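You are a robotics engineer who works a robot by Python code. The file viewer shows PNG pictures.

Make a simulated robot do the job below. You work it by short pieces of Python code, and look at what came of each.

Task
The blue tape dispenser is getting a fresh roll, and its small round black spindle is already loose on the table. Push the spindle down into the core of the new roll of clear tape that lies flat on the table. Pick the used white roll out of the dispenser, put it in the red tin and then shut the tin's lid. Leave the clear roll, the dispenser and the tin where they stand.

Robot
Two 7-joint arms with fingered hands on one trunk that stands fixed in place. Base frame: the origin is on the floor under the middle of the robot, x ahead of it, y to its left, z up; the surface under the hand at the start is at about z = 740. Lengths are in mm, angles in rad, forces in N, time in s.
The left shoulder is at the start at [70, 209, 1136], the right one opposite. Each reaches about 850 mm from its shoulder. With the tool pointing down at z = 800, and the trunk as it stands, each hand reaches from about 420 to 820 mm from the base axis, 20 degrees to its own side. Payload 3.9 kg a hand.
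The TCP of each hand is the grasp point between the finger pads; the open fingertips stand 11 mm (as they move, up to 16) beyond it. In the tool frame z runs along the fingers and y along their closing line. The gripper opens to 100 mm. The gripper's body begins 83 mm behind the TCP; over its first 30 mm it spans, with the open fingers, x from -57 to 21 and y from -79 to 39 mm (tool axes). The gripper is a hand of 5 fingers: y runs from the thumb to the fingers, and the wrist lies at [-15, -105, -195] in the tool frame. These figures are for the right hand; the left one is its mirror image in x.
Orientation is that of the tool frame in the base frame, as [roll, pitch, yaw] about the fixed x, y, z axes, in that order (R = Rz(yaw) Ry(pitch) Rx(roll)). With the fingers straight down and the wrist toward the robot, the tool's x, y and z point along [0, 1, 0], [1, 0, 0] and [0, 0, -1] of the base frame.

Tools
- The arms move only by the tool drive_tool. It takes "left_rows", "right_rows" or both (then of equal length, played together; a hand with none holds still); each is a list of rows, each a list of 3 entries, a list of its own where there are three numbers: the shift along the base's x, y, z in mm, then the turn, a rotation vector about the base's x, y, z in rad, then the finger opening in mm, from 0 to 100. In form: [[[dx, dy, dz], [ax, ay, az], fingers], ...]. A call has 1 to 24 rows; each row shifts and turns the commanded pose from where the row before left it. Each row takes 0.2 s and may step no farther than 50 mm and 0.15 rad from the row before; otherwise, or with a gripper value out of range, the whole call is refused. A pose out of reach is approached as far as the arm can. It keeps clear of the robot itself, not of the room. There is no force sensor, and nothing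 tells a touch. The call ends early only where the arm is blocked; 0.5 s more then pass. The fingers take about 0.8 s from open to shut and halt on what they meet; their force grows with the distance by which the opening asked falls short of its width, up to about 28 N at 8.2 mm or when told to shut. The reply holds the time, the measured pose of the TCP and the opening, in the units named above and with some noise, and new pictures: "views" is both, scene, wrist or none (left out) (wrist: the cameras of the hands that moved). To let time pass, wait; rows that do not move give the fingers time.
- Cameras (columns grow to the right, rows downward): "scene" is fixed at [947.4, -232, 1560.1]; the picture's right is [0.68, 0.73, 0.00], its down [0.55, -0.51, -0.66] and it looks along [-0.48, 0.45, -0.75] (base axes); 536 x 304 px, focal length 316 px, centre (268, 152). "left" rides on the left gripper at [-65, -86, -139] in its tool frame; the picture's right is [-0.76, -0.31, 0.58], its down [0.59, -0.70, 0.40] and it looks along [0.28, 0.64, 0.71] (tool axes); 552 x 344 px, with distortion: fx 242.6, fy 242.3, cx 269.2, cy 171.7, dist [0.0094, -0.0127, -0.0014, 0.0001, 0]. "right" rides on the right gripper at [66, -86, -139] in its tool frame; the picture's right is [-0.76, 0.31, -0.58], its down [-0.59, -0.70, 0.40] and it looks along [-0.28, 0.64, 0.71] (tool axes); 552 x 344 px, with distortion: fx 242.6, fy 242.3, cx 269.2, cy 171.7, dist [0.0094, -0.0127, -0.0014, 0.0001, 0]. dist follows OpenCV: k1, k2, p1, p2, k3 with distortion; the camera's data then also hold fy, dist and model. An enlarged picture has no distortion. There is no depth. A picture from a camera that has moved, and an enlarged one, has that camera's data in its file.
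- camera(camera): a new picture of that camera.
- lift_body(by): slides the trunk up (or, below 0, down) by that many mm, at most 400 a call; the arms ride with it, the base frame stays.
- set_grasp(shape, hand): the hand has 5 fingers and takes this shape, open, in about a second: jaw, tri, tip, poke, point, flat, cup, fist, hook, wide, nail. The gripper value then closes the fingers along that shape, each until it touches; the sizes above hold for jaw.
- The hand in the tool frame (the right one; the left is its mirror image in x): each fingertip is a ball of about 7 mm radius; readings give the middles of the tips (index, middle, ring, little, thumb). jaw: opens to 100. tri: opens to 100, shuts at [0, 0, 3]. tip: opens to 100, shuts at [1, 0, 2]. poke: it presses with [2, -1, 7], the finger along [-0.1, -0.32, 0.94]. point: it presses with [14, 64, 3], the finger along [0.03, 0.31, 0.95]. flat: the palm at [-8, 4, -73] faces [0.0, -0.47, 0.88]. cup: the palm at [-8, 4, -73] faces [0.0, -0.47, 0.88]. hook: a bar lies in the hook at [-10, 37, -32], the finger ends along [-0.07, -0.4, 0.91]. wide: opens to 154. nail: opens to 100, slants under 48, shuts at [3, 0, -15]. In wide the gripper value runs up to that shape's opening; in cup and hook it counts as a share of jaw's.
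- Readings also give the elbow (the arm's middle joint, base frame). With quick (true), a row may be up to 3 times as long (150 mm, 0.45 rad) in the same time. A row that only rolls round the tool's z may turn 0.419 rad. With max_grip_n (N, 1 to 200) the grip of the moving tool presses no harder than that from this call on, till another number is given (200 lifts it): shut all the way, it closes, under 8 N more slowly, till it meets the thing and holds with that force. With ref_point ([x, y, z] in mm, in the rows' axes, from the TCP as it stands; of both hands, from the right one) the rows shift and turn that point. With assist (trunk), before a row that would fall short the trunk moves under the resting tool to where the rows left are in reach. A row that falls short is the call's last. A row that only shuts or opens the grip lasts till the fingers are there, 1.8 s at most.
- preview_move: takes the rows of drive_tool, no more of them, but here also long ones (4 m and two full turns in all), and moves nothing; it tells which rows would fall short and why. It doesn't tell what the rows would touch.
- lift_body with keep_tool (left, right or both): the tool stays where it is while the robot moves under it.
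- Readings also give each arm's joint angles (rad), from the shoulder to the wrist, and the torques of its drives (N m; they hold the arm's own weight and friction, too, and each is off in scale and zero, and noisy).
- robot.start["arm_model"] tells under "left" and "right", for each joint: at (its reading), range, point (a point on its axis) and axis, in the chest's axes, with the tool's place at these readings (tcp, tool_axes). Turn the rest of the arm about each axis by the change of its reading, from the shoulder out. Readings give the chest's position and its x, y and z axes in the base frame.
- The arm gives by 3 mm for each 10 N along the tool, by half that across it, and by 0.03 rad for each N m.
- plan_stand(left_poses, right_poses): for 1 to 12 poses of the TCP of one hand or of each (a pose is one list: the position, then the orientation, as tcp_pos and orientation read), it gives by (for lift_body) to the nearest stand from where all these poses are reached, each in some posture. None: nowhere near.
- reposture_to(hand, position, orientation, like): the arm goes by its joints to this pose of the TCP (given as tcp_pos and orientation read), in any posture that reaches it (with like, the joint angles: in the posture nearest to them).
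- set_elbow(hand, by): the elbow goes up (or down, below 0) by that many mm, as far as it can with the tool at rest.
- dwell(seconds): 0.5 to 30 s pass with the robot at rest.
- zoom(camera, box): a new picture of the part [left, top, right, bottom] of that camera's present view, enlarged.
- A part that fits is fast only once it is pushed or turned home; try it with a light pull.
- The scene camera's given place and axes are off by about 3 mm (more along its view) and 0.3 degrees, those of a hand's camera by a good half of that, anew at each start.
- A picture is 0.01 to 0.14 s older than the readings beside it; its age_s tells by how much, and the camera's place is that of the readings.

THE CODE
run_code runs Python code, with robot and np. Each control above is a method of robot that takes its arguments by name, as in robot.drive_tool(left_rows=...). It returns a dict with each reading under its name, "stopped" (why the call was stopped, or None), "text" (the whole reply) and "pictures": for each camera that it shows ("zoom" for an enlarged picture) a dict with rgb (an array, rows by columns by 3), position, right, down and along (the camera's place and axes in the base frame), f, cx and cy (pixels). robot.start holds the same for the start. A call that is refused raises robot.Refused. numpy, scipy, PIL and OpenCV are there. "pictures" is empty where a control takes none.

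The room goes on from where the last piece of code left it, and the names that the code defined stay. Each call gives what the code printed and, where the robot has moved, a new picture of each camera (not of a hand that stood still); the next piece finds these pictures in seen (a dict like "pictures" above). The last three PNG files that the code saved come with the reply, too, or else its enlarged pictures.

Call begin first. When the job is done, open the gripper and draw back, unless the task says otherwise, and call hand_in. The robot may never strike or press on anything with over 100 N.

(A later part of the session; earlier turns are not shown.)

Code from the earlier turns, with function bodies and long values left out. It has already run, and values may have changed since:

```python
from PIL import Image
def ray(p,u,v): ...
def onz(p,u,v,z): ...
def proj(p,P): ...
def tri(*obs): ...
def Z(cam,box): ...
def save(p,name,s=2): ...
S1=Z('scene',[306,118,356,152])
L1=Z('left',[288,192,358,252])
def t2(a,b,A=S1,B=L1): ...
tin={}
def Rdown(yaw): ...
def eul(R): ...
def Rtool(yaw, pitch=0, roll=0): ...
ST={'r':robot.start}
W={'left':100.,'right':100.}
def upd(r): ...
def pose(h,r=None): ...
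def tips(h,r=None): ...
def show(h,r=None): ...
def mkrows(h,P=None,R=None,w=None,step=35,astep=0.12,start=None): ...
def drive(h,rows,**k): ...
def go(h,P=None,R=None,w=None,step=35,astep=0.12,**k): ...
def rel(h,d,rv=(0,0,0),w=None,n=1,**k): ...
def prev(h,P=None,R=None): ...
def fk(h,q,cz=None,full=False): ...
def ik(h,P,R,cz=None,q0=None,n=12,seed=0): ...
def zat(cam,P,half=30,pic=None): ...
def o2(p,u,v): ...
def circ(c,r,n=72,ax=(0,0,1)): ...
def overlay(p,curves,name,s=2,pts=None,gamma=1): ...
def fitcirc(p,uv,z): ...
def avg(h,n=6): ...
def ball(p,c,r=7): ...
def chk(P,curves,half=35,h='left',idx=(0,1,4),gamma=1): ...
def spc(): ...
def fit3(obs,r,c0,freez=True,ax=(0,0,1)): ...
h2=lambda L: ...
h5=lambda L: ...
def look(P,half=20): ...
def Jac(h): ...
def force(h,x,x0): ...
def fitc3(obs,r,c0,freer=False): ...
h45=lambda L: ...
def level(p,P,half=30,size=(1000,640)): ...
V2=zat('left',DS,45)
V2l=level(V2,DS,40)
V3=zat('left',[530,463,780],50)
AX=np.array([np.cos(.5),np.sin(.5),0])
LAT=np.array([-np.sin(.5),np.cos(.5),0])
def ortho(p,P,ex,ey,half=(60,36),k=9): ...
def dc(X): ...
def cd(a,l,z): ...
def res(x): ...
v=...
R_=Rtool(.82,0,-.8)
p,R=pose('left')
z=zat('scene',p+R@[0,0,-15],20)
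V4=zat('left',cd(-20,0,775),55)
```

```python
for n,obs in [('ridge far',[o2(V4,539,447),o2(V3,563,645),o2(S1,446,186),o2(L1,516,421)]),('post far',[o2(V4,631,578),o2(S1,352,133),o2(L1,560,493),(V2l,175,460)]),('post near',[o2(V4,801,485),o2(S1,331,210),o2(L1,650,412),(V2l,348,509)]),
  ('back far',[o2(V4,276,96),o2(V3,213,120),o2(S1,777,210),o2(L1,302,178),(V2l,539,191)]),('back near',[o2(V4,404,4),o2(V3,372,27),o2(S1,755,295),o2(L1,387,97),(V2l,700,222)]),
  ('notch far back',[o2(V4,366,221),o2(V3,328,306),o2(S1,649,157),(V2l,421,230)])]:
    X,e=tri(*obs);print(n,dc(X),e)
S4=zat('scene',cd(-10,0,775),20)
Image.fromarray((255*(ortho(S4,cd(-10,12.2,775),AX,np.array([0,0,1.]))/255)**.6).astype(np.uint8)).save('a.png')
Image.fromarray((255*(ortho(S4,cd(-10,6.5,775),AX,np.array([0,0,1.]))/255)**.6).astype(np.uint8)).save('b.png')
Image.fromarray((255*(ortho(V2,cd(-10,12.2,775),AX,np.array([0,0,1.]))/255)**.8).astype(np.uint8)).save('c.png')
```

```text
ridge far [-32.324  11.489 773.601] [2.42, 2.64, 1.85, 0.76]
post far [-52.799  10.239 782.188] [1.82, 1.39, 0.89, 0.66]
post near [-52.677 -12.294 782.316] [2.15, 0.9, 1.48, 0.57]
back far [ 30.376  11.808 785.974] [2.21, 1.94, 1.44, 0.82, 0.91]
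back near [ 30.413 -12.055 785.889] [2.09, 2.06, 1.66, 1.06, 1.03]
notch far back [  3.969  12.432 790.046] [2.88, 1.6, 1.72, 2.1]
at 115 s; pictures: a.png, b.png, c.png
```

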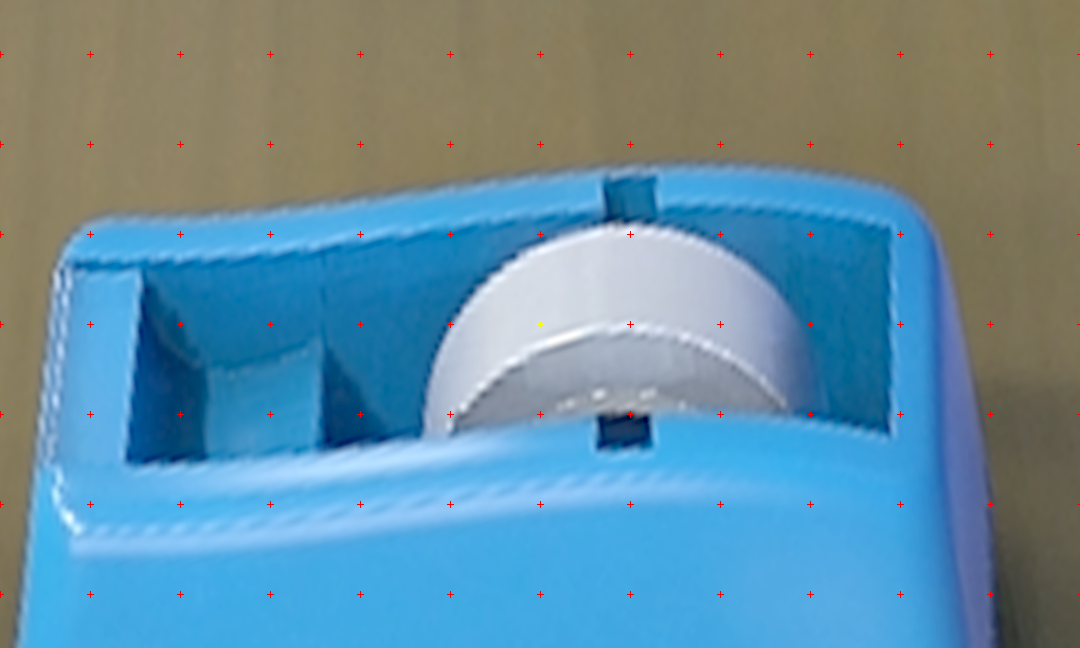

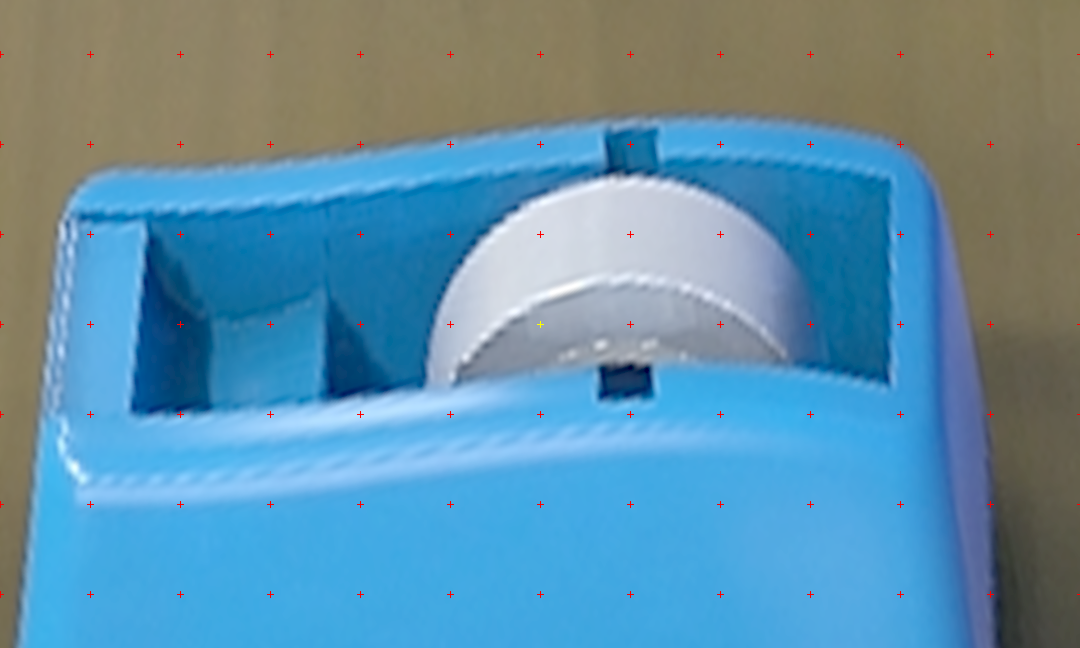

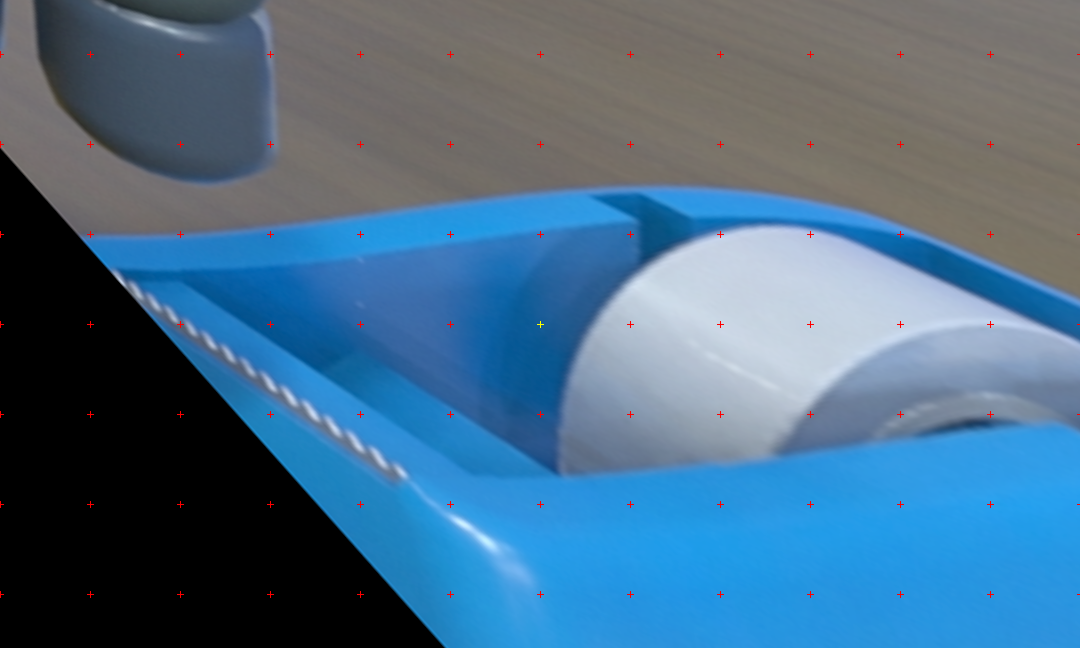

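```python
ZU=np.array([0,0,1.])
def tipnom(w): return np.array([0,w/2+6.3,3.7]),np.array([0,-(w/2+7.2),2.8])
def tcp_for(a,l,z,pitch,w):
    R=Rtool(.5,pitch);return cd(a,l,z)-R@tipnom(w)[0],R
def dview(l=0,gam=.7):
    T=tips('left');print('index',dc(T[0]),'thumb',dc(T[4]),'w',ST['r']['left_width'])
    a=zat('left',cd(-5,0,782),48);b=zat('scene',cd(-5,0,785),20)
    RC=[circ(cd(0,s*6,769.3),22.4,90,LAT) for s in (1,-1)];RC=[c[c[:,2]>770] for c in RC]
    overlay(a,[np.vstack(RC)]+[ball(a,T[i]) for i in (0,4)],'a.png',gamma=gam)
    im=(255*(ortho(b,cd(-10,l,785),AX,ZU)/255)**gam).astype(np.uint8);Image.fromarray(im).save('b.png')
    return a,b
go('left',[505,525,850],Rtool(.5,0),w=46)
P,R=tcp_for(20.5,0,835,.15,46);go('left',P,R,step=20)
P,R=tcp_for(20.5,0,802,.15,46);go('left',P,R,step=8)
a,b=dview()
```

```text
left t 116.2 stop None pos [506.2, 525.5, 850.8] ori [-3.138, 0.001, 2.072] w 42.5 
   q [2.066, 1.623, 1.381, 1.738, -1.431, -1.607, 1.087] tq [8.73, -6.29, 9.63, -0.74, -0.27, 0.24, 0.02] elbow [85.4, 497.5, 943.6] chest [0.5, -1.1, 942.3]
left t 117.5 stop None pos [530.4, 463.4, 835.9] ori [2.987, -0.002, 2.065] w 46.5 
   q [2.032, 1.625, 1.319, 1.967, -1.693, -1.466, 1.311] tq [8.31, -4.82, 9.51, -0.66, -0.59, 0.3, 0.0] elbow [85.9, 500.6, 943.1] chest [0.3, -1.1, 942.3]
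left t 118.8 stop None pos [529.5, 463.3, 800.2] ori [2.999, 0.003, 2.073] w 46.5 
   q [1.993, 1.642, 1.265, 1.981, -1.772, -1.388, 1.333] tq [8.13, -4.36, 9.67, -0.33, -0.68, 0.27, 0.05] elbow [80.1, 497.2, 938.5] chest [0.5, -1.1, 942.3]
index [ 19.674   0.215 800.276] thumb [-40.169  -0.737 793.506] w 46.5
at 119 s; pictures: scene, left, a.png, b.png
```

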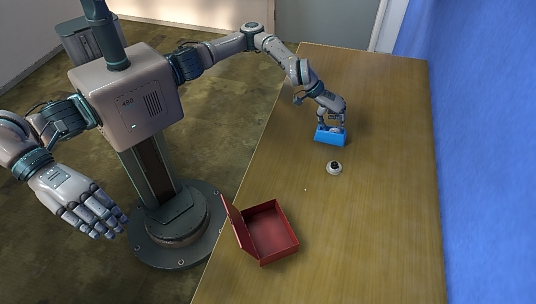

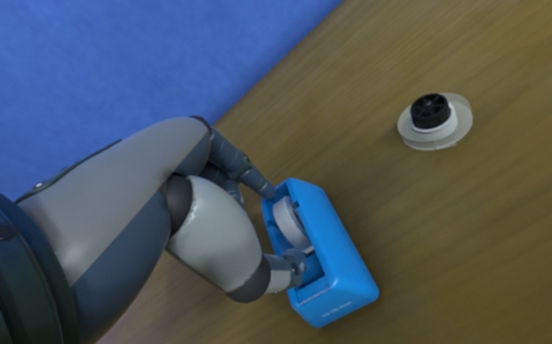

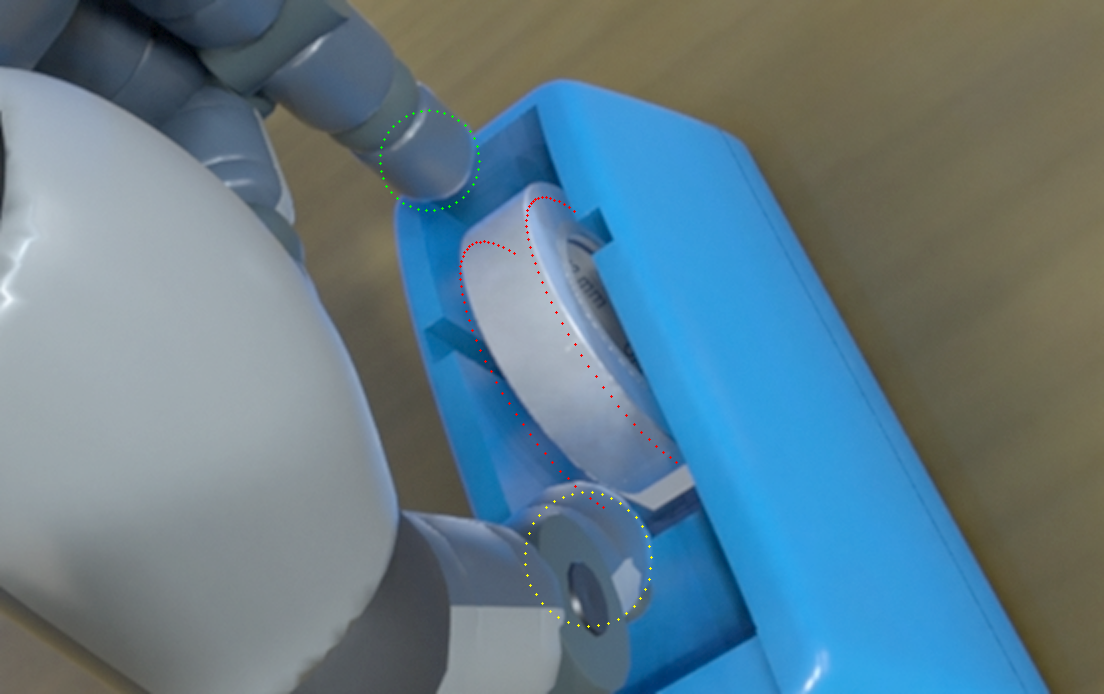

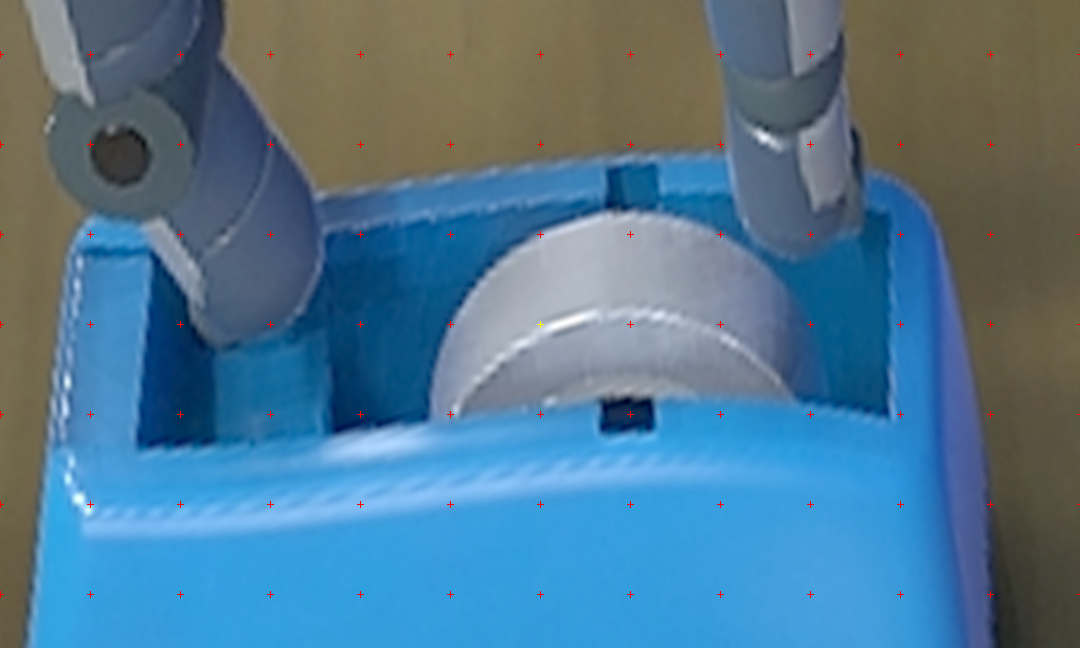

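```python
rel('left',1.5*AX+[0,0,-6]-0.2*LAT,n=3)
x0=avg('left',3)
def st(x):
    return dc(x['p']+x['R']@x['t'][0]),dc(x['p']+x['R']@x['t'][4])
def Fd(x):
    F=force('left',x,x0);return np.array([F@AX,F@LAT,F[2]])
print(st(x0))
for i in range(5):
    rel('left',[0,0,-1.5],n=1);x=avg('left',2);F=Fd(x);print(i,st(x),'F',F)
    if F[2]>1.2: break
a,b=dview()
```

```text
(array([ 20.984,   1.789, 794.602]), array([-38.845,   0.816, 787.711]))
0 (array([ 21.339,   1.699, 792.485]), array([-38.49 ,   0.746, 785.595])) F [-0.125 -0.002  0.002]
1 (array([ 21.246,   0.382, 791.585]), array([-38.583,  -0.57 , 784.695])) F [ 0.486 -0.313 -0.258]
2 (array([ 22.803,   2.847, 790.35 ]), array([-38.51 ,   1.441, 783.245])) F [ 0.353 -0.31   0.251]
3 (array([ 22.251,  -0.089, 788.814]), array([-38.528,   0.046, 781.856])) F [-0.126  0.019  1.228]
index [ 22.024  -0.115 788.991] thumb [-38.571   0.07  781.806] w 47.8
at 127 s; pictures: scene, left, a.png, b.png
```

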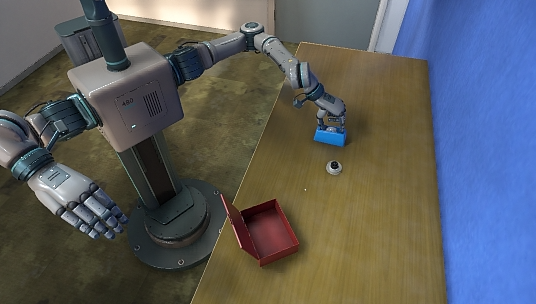

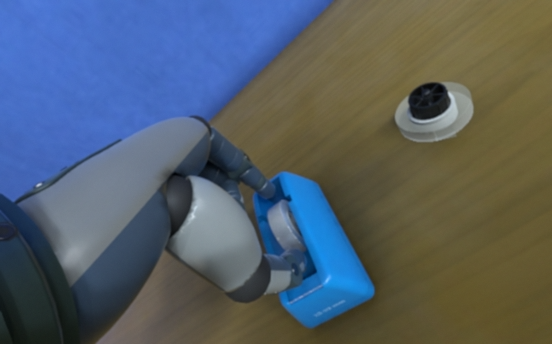

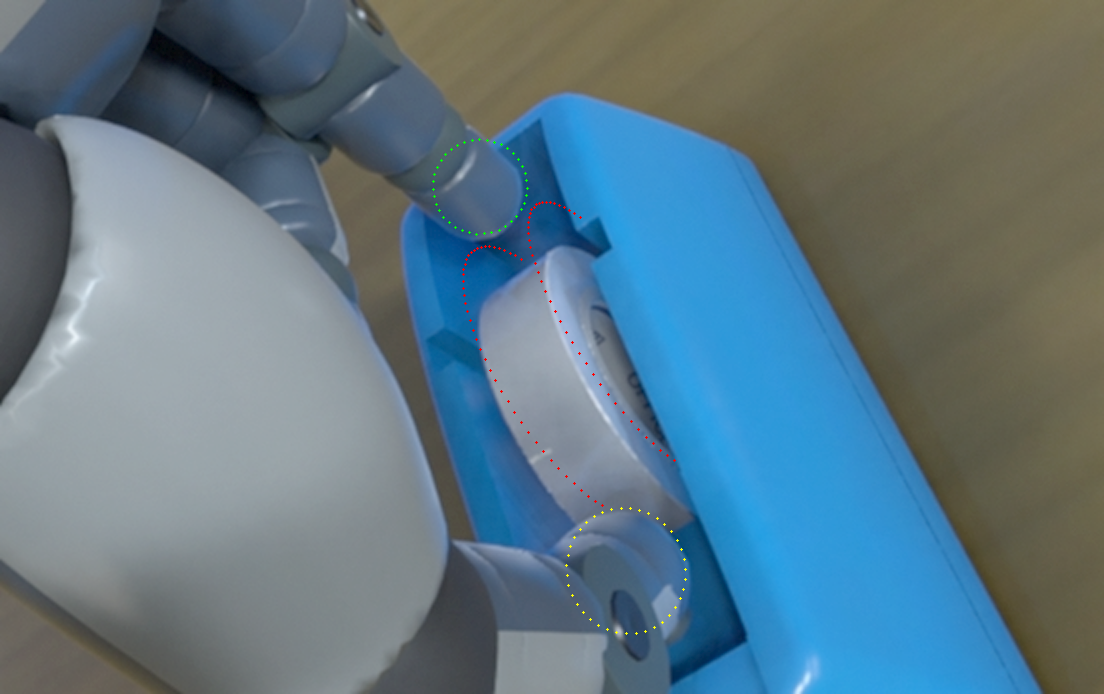

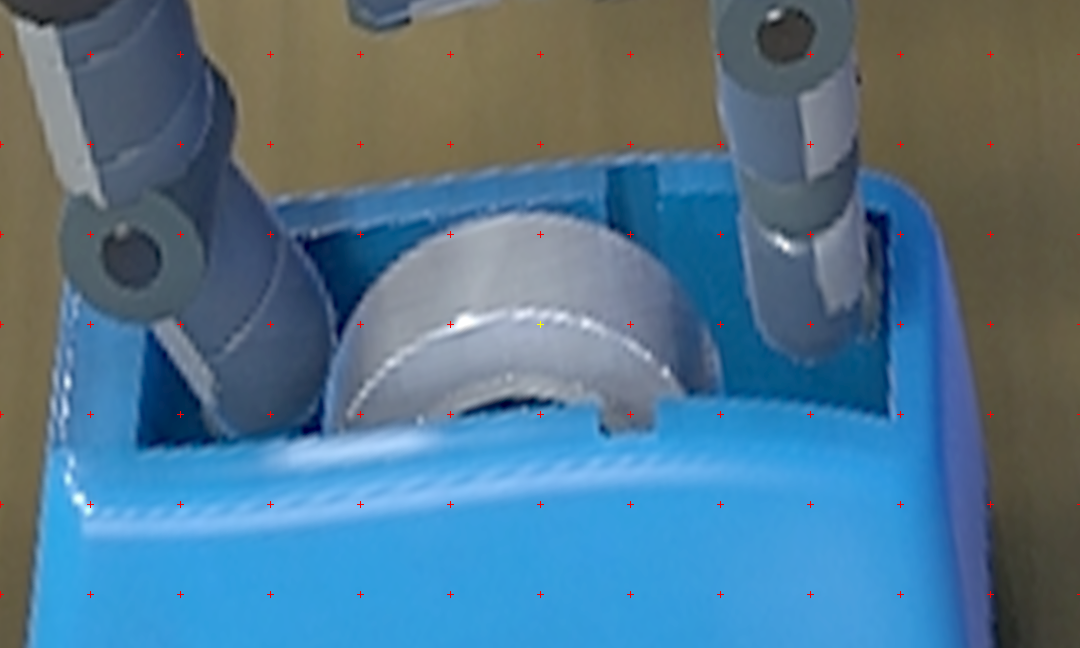

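```python
rel('left',-1.2*AX+[0,0,0.8],n=1)
for i in range(3):
    p,R=pose('left');th=tips('left')[4]-p
    rel('left',[0,0,0],rv=LAT*0.083,n=3,ref_point=th.tolist());x=avg('left',2);F=Fd(x);print(i,st(x),'F',F)
    if F[2]>3: break
show('left');a,b=dview()
```

```text
0 (array([ 21.515,   0.712, 783.923]), array([-39.392,  -0.645, 782.209])) F [ 0.121 -0.119 -0.44 ]
1 (array([ 20.319,   0.547, 778.474]), array([-40.532,  -0.671, 781.65 ])) F [ 1.094 -0.764 -1.671]
2 (array([ 20.454,   2.261, 773.66 ]), array([-39.929,   0.83 , 781.802])) F [ 0.378 -0.382 -2.109]
left t 133.4 stop None pos [529.5, 465.2, 781.0] ori [-3.042, -0.002, 2.076] w 51.0 
   q [1.993, 1.506, 1.25, 1.772, -1.471, -1.515, 1.248] tq [10.31, -4.67, 9.96, -0.88, -0.4, 0.18, 0.03] elbow [118.2, 492.6, 951.3] chest [0.4, -1.1, 942.3]
index [ 20.41    2.285 773.66 ] thumb [-39.973   0.854 781.802] w 51.0
at 133 s; pictures: scene, left, a.png, b.png
```

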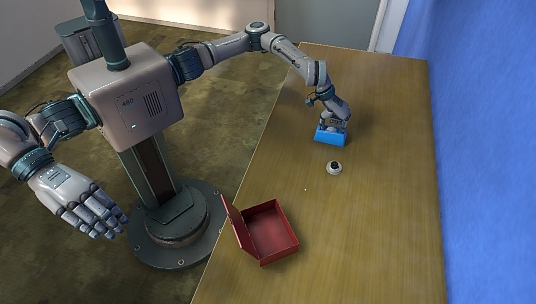

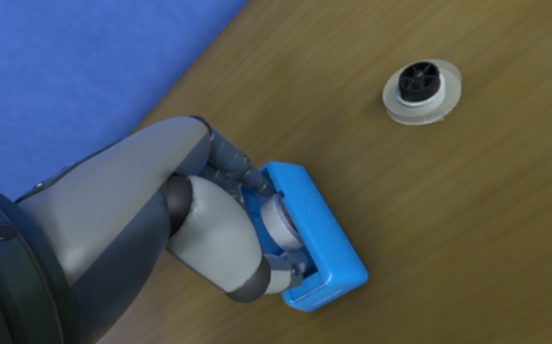

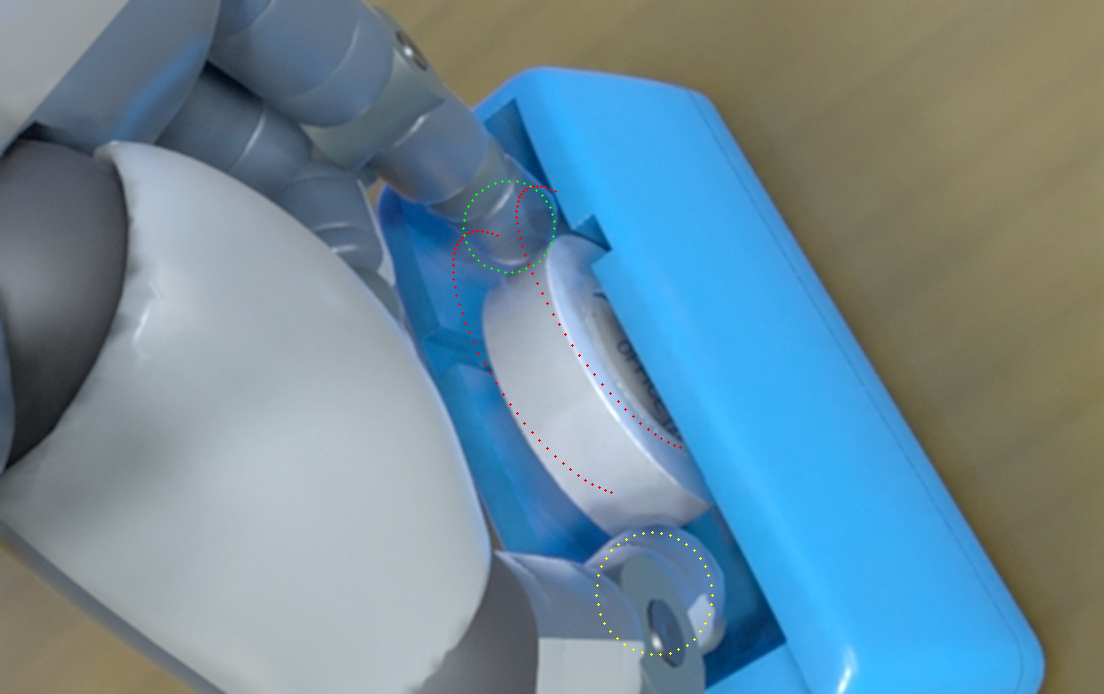

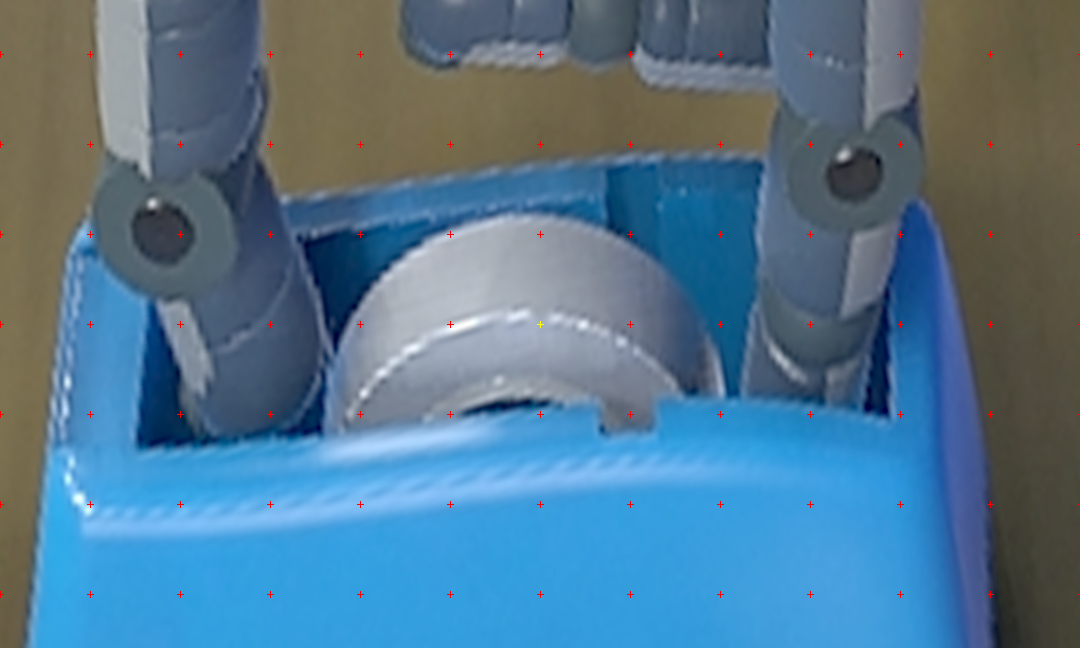

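```python
rel('left',-0.8*LAT+[0,0,-0.7],n=1);x=avg('left',2);print(st(x),Fd(x))
def dview(l=0,gam=.7,rc=(-10.5,0,769.3),half=48):
    T=tips('left');print('index',dc(T[0]),'thumb',dc(T[4]),'w',ST['r']['left_width'])
    a=zat('left',cd(rc[0],0,rc[2]+10),half);b=zat('scene',cd(-5,0,rc[2]+16),20)
    RC=[circ(cd(rc[0],rc[1]+s*6,rc[2]),22.4,90,LAT) for s in (1,-1)];RC=[c[c[:,2]>rc[2]-5] for c in RC]
    overlay(a,[np.vstack(RC)]+[ball(a,T[i]) for i in (0,4)],'a.png',gamma=gam)
    im=(255*(ortho(b,cd(-10,l,rc[2]+15.7),AX,ZU)/255)**gam).astype(np.uint8);Image.fromarray(im).save('b.png')
    return a,b
a,b=dview(half=40)
```

```text
(array([ 20.711,  -0.501, 772.86 ]), array([-39.671,  -1.931, 781.002])) [ 0.556 -0.715 -2.282]
index [ 20.711  -0.501 772.86 ] thumb [-39.671  -1.931 781.002] w 51.0
at 135 s; pictures: scene, a.png, b.png
```

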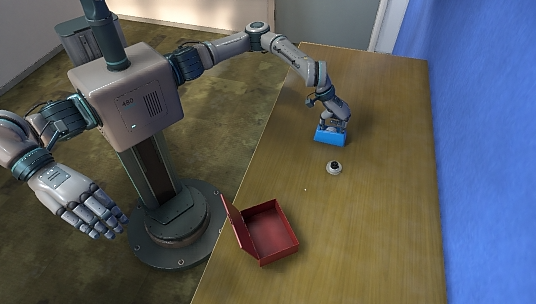

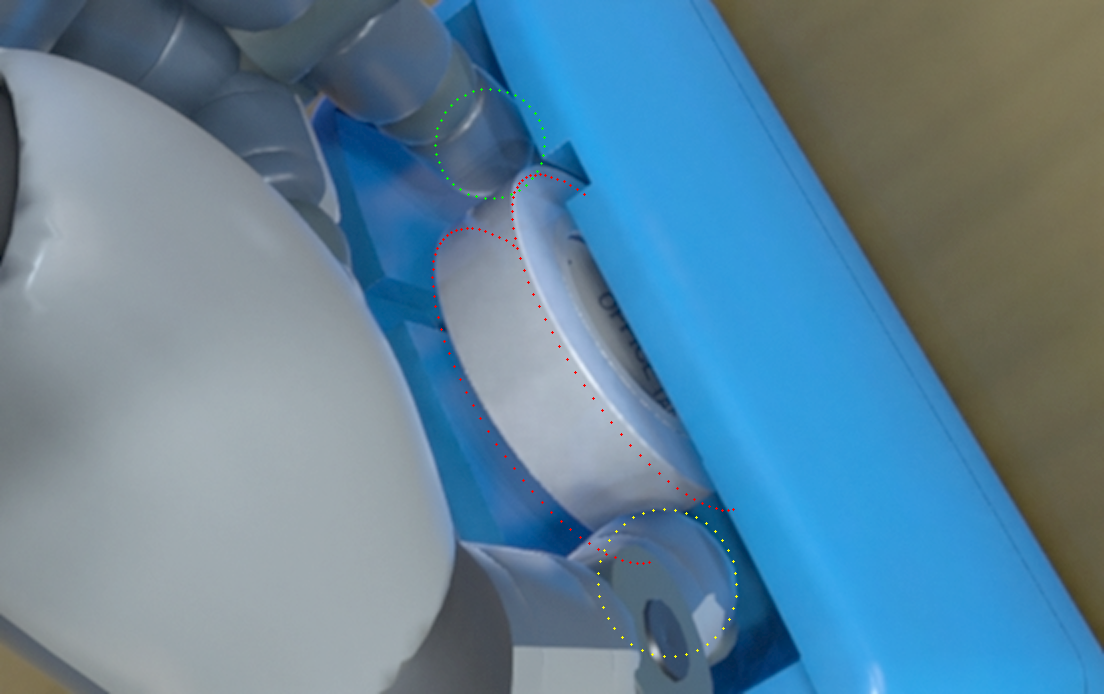

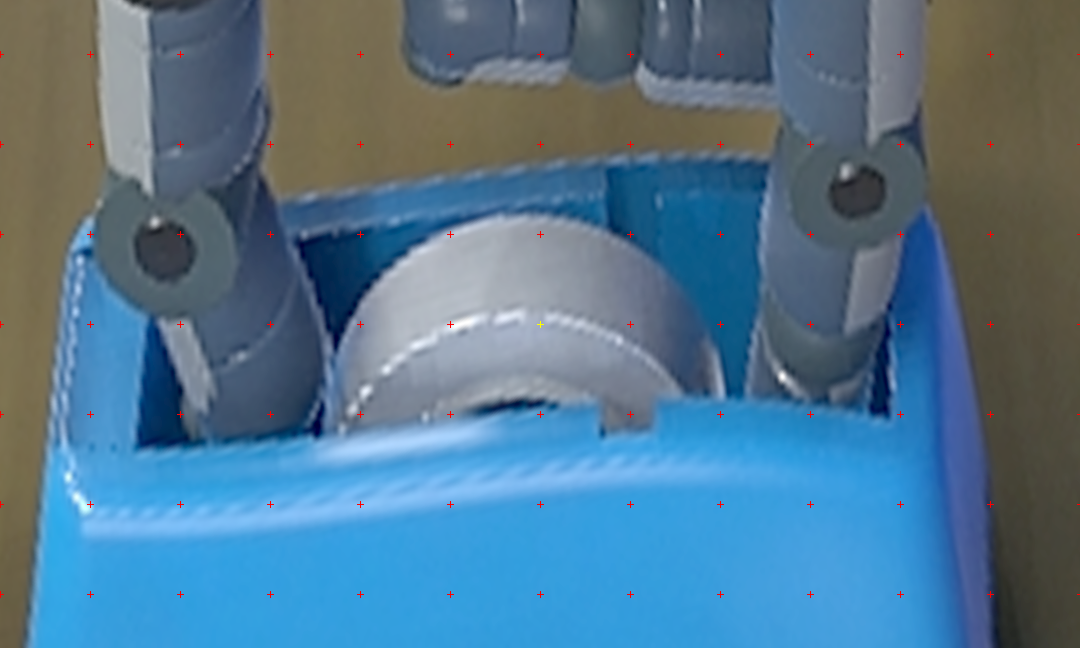

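```python
drive('left',[[[0,0,0],[0,0,0],w] for w in (42,38,34,30,30,30)],max_grip_n=6);x=avg('left',2);print(st(x),Fd(x),x['w'])
p1=pose('left')[0]
rel('left',1.0*AX+[0,0,8],n=4);x=avg('left',2);print(st(x),Fd(x),x['w'])
a,b=dview(rc=(-9.5,0,777.3),half=40)
```

```text
(array([ 16.83 ,  -1.058, 774.714]), array([-35.186,  -0.24 , 780.215])) [-0.37  -0.163  0.281] 39.6
(array([ 18.931,  -0.925, 782.39 ]), array([-33.861,  -0.109, 787.165])) [ 0.301 -0.436 -2.239] 39.6
index [ 18.955  -0.881 782.34 ] thumb [-33.837  -0.065 787.115] w 39.6
at 140 s; pictures: scene, left, a.png, b.png
```

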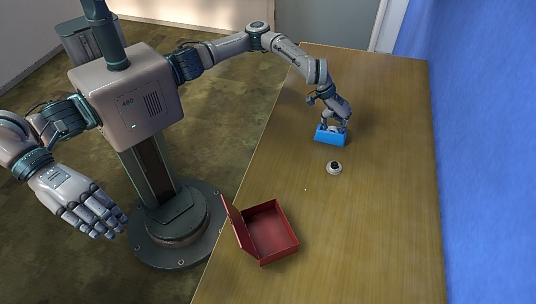

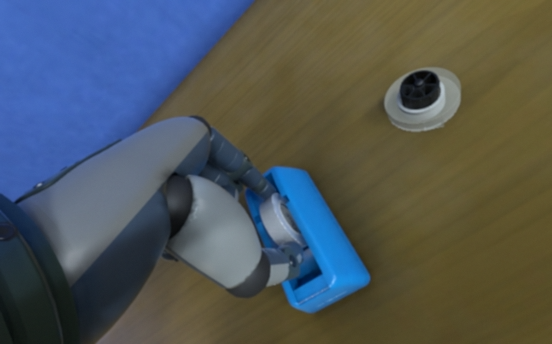

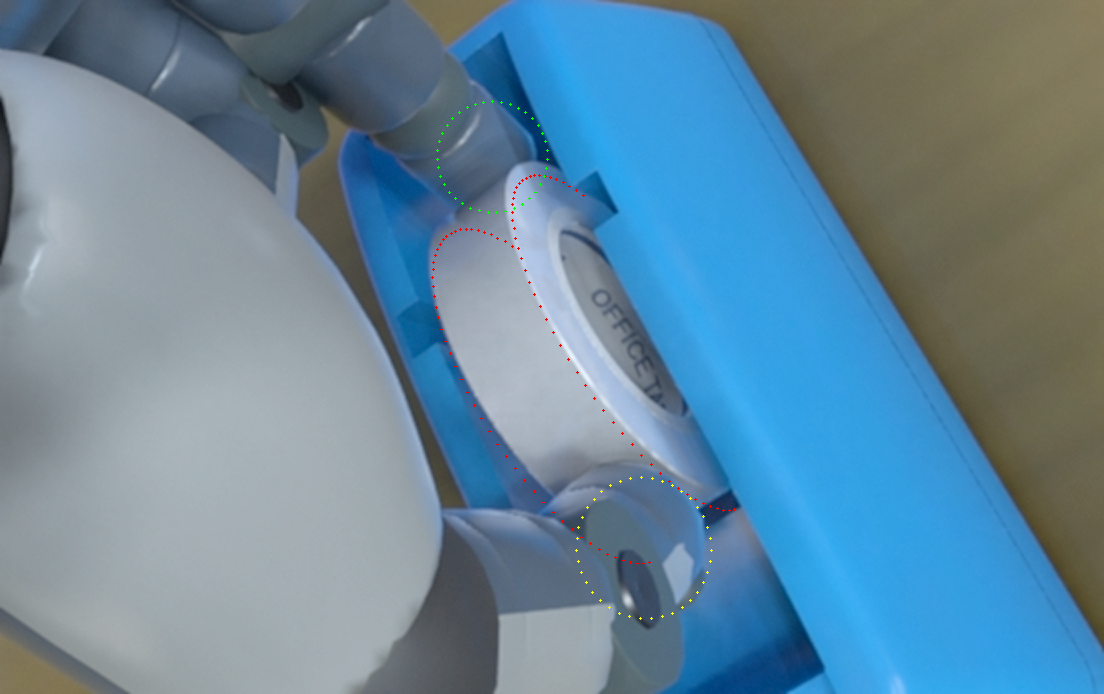

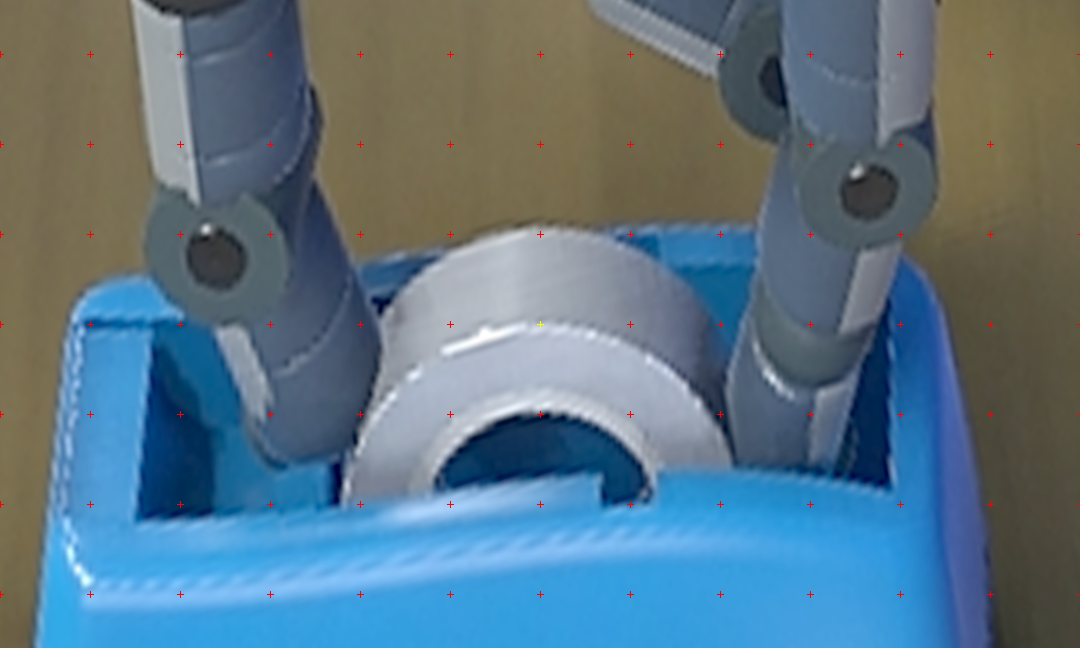

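```python
rel('left',[0,0,10],n=4)
box=None
def same(cam,box): return Z(cam,box)
bx=[250,175,330,275]
A=Z('left',bx);w0=ST['r']['left_width']
r=upd(robot.dwell(seconds=8));B=Z('left',bx);print(w0,r['left_width'],r['left_fingertips'])
Image.fromarray(np.hstack([A['rgb'][:,130:420],B['rgb'][:,130:420],np.clip(4*np.abs(A['rgb'].astype(int)-B['rgb'])[:,130:420],0,255).astype(np.uint8)])).save('c.png')
a,b=dview(rc=(-8.5,0,786),half=40)
```

```text
39.4 39.0 [[-0.1, 27.1, 4.0], [8.0, -15.8, -49.1], [22.8, -19.1, -55.0], [32.6, -17.1, -63.0], [0.1, -25.0, 2.3]]
index [ 18.993  -0.525 792.052] thumb [-32.687  -0.511 798.872] w 39.0
at 149 s; pictures: scene, left, c.png, a.png, b.png
```

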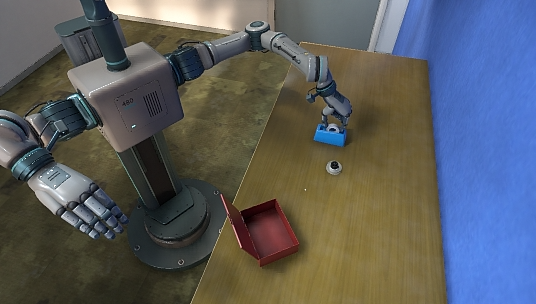

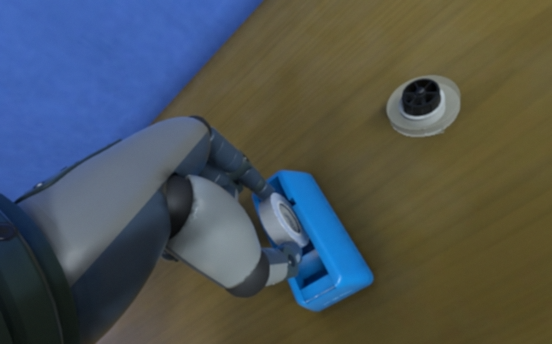

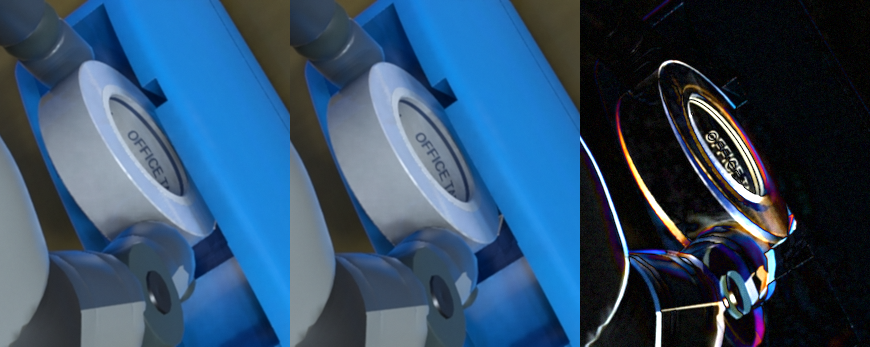

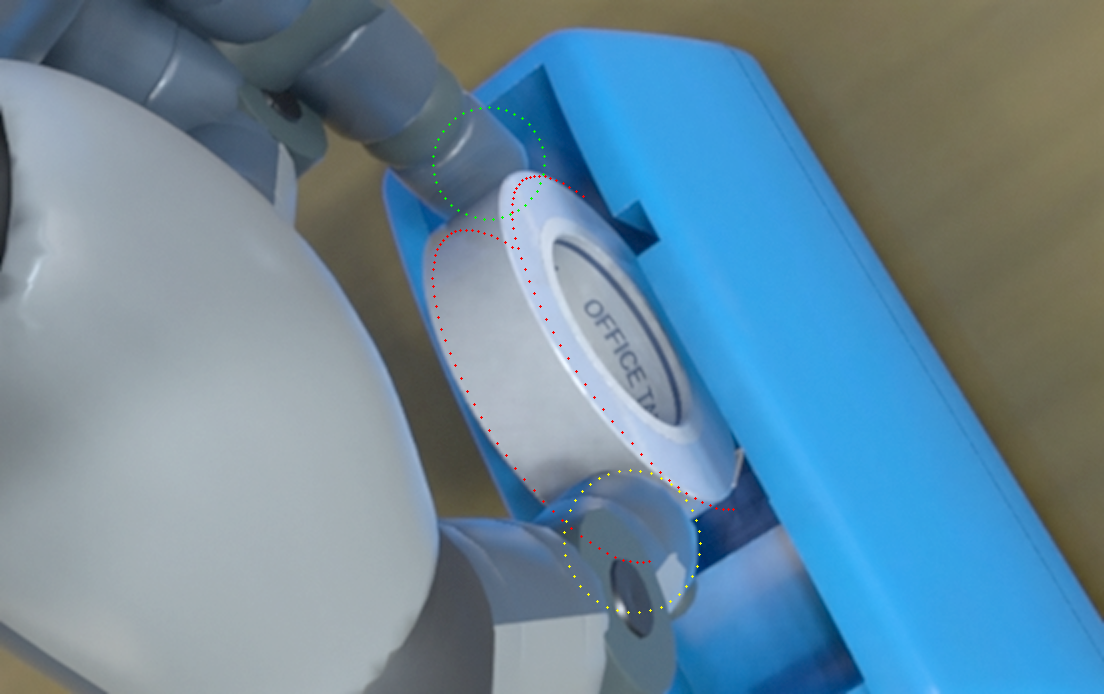

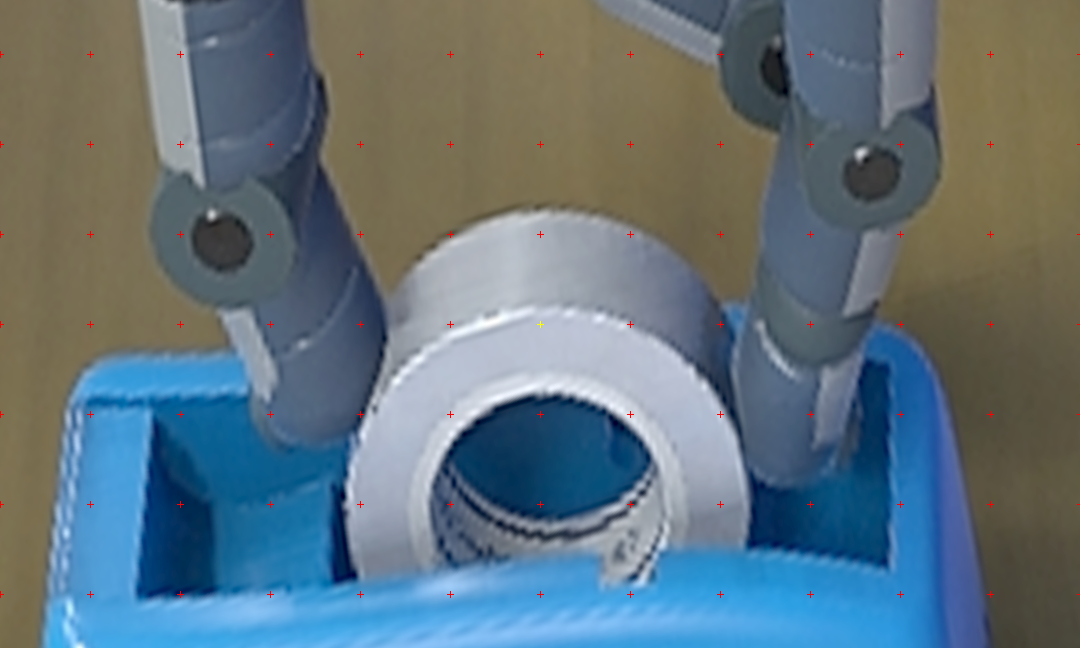

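```python
A=Z('left',bx)
for i in range(4):
    r=upd(robot.dwell(seconds=4));print(r['left_width'],r['left_fingertips'][0],r['left_fingertips'][4])
B=Z('left',bx)
Image.fromarray(np.hstack([A['rgb'][:,130:420],B['rgb'][:,130:420],np.clip(4*np.abs(A['rgb'].astype(int)-B['rgb'])[:,130:420],0,255).astype(np.uint8)])).save('c.png')
TC=np.mean([tin[k][0] for k in ('hingeL','frontL','frontR','hingeR')],0);print(TC)
TL=tin['frontR'][0]-tin['frontL'][0]+tin['hingeR'][0]-tin['hingeL'][0];TL[2]=0;print(np.linalg.norm(TL)/2,np.arctan2(TL[1],TL[0]));TL/=np.linalg.norm(TL)
TW=np.array([-TL[1],TL[0],0]);print((tin['frontL'][0]-tin['hingeL'][0])@TW)
for k in tin: d=tin[k][0]-TC;print(k,d@TL,d@TW,d[2])
q=ST['r']['left_joint angles']
for hd in (-.35,-.7,-1.0):
    for z in (775,880):
        print(hd,z,[(round(s[0],2),s[1],s[2]) for s in ik('left',np.r_[TC[:2]+15*TW[:2],z],Rtool(hd,0),None,q0=[1.9,.6,1.2,1.3,-1,-1,0.3],n=1)])
```

```text
39.0 [-0.1, 27.1, 4.0] [0.1, -25.0, 2.3]
39.0 [-0.1, 27.1, 4.0] [0.1, -25.0, 2.3]
39.8 [-0.5, 26.4, 3.4] [1.4, -25.3, 2.1]
39.5 [-0.5, 26.4, 3.4] [-0.6, -25.1, 2.6]
[650.615  46.718 790.594]
148.87511598317909 -0.3533577912756953
108.24928201519427
hingeL -74.50781960026909 -54.12464100759717 -0.6311374010775808
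frontL -74.36729638291017 54.1246410075971 0.5433727680313041
frontR 74.73586755756823 54.06116965833107 0.09645458339457491
hingeR 74.13924842561072 -54.06116965833113 -0.008689950348298225
lidL -75.98811338268484 -96.4629520465072 105.07752819777681
tabL -14.967382148511748 -99.76168013665334 114.23826498356584
tabR 14.962494145347954 -100.04525123585003 113.32490840920491
-0.35 775 [(np.float64(0.95), array([ 1.941,  0.552,  1.137,  1.481, -1.361, -0.964,  0.916]), array([ 316.394,  336.883, 1024.613]))]
-0.35 880 [(np.float64(0.93), array([ 2.036,  0.541,  1.279,  1.391, -1.152, -1.209,  0.862]), array([ 307.675,  332.682, 1052.096]))]
-0.7 775 [(np.float64(0.97), array([ 1.906,  0.57 ,  1.155,  1.383, -1.039, -0.886,  0.273]), array([ 316.933,  341.221, 1015.64 ]))]
-0.7 880 [(np.float64(0.95), array([ 2.014,  0.547,  1.274,  1.289, -0.881, -1.146,  0.307]), array([ 309.484,  334.217, 1046.268]))]
-1.0 775 [(np.float64(0.93), array([ 1.881,  0.528,  1.147,  1.236, -0.667, -0.97 , -0.255]), array([ 323.77 ,  330.42 , 1010.867]))]
-1.0 880 [(np.float64(0.9), array([ 2.   ,  0.494,  1.239,  1.134, -0.562, -1.223, -0.145]), array([ 316.804,  320.636, 1044.645]))]
at 165 s; pictures: scene, c.png
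```

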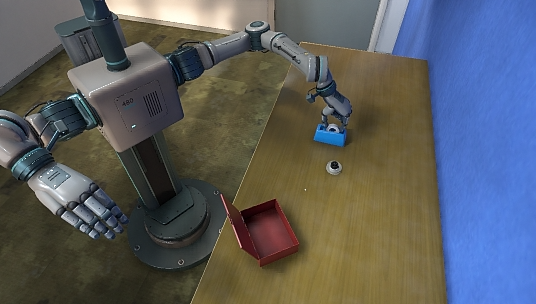

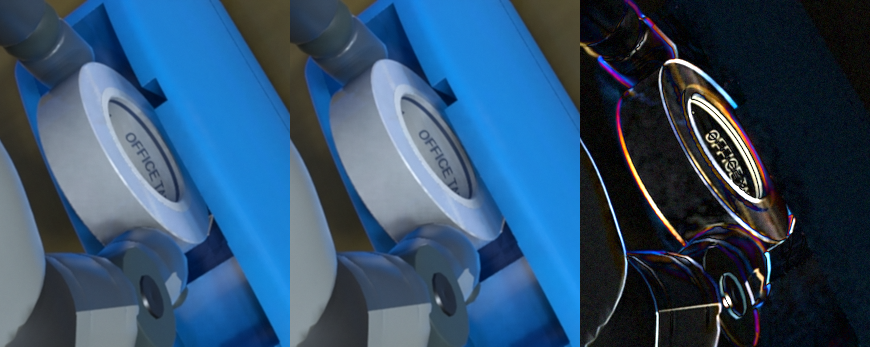

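```python
p,R=pose('left');roll_off=R.T@(cd(-8,0,786)-p);roll_ax=R.T@LAT;print(roll_off,roll_ax)
rel('left',[0,0,36],n=8);rel('left',[0,0,30],n=3);show('left')
Rt=Rtool(-.8,-.1)
Pt=np.r_[TC[:2]+5*TL[:2]-8*TW[:2],872]
prev('left',Pt,Rt)
go('left',[600,270,872],Rtool(-.15,-.1),step=18,astep=.06)
def rollc():
    p,R=pose('left');c=p+R@roll_off;ax=R@roll_ax
    return c,ax,[circ(c+s*6*ax,22.4,72,ax) for s in (1,-1)]
c,ax,cv=rollc();a,b=chk(c,cv,half=45,idx=())
```

```text
[ 0.493  0.836 12.681] [1.    0.003 0.003]
left t 168.2 stop None pos [531.4, 464.5, 863.5] ori [-3.044, -0.002, 2.074] w 39.5 
   q [2.075, 1.436, 1.379, 1.689, -1.293, -1.763, 1.274] tq [11.32, -6.05, 9.34, -1.07, -0.29, 0.08, 0.07] elbow [133.8, 490.7, 967.1] chest [-0.5, -0.1, 938.6]
every row is in reach
left fingertips at the last pose, as now bent (base frame): [[670.0, 18.0, 867.0], [650.0, 51.0, 924.0], [659.0, 63.0, 930.0], [668.0, 68.0, 938.0], [635.0, 56.0, 873.0]]
left t 171.1 stop None pos [599.1, 269.1, 873.9] ori [-3.039, 0.0, 1.423] w 39.5 
   q [1.984, 1.066, 1.403, 1.623, -1.148, -1.492, 0.86] tq [15.34, -2.47, 9.56, -1.87, -0.31, 0.45, 0.07] elbow [223.4, 446.6, 1007.8] chest [-0.3, 0.2, 948.0]
at 171 s; pictures: scene, left, a.png, b.png
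```

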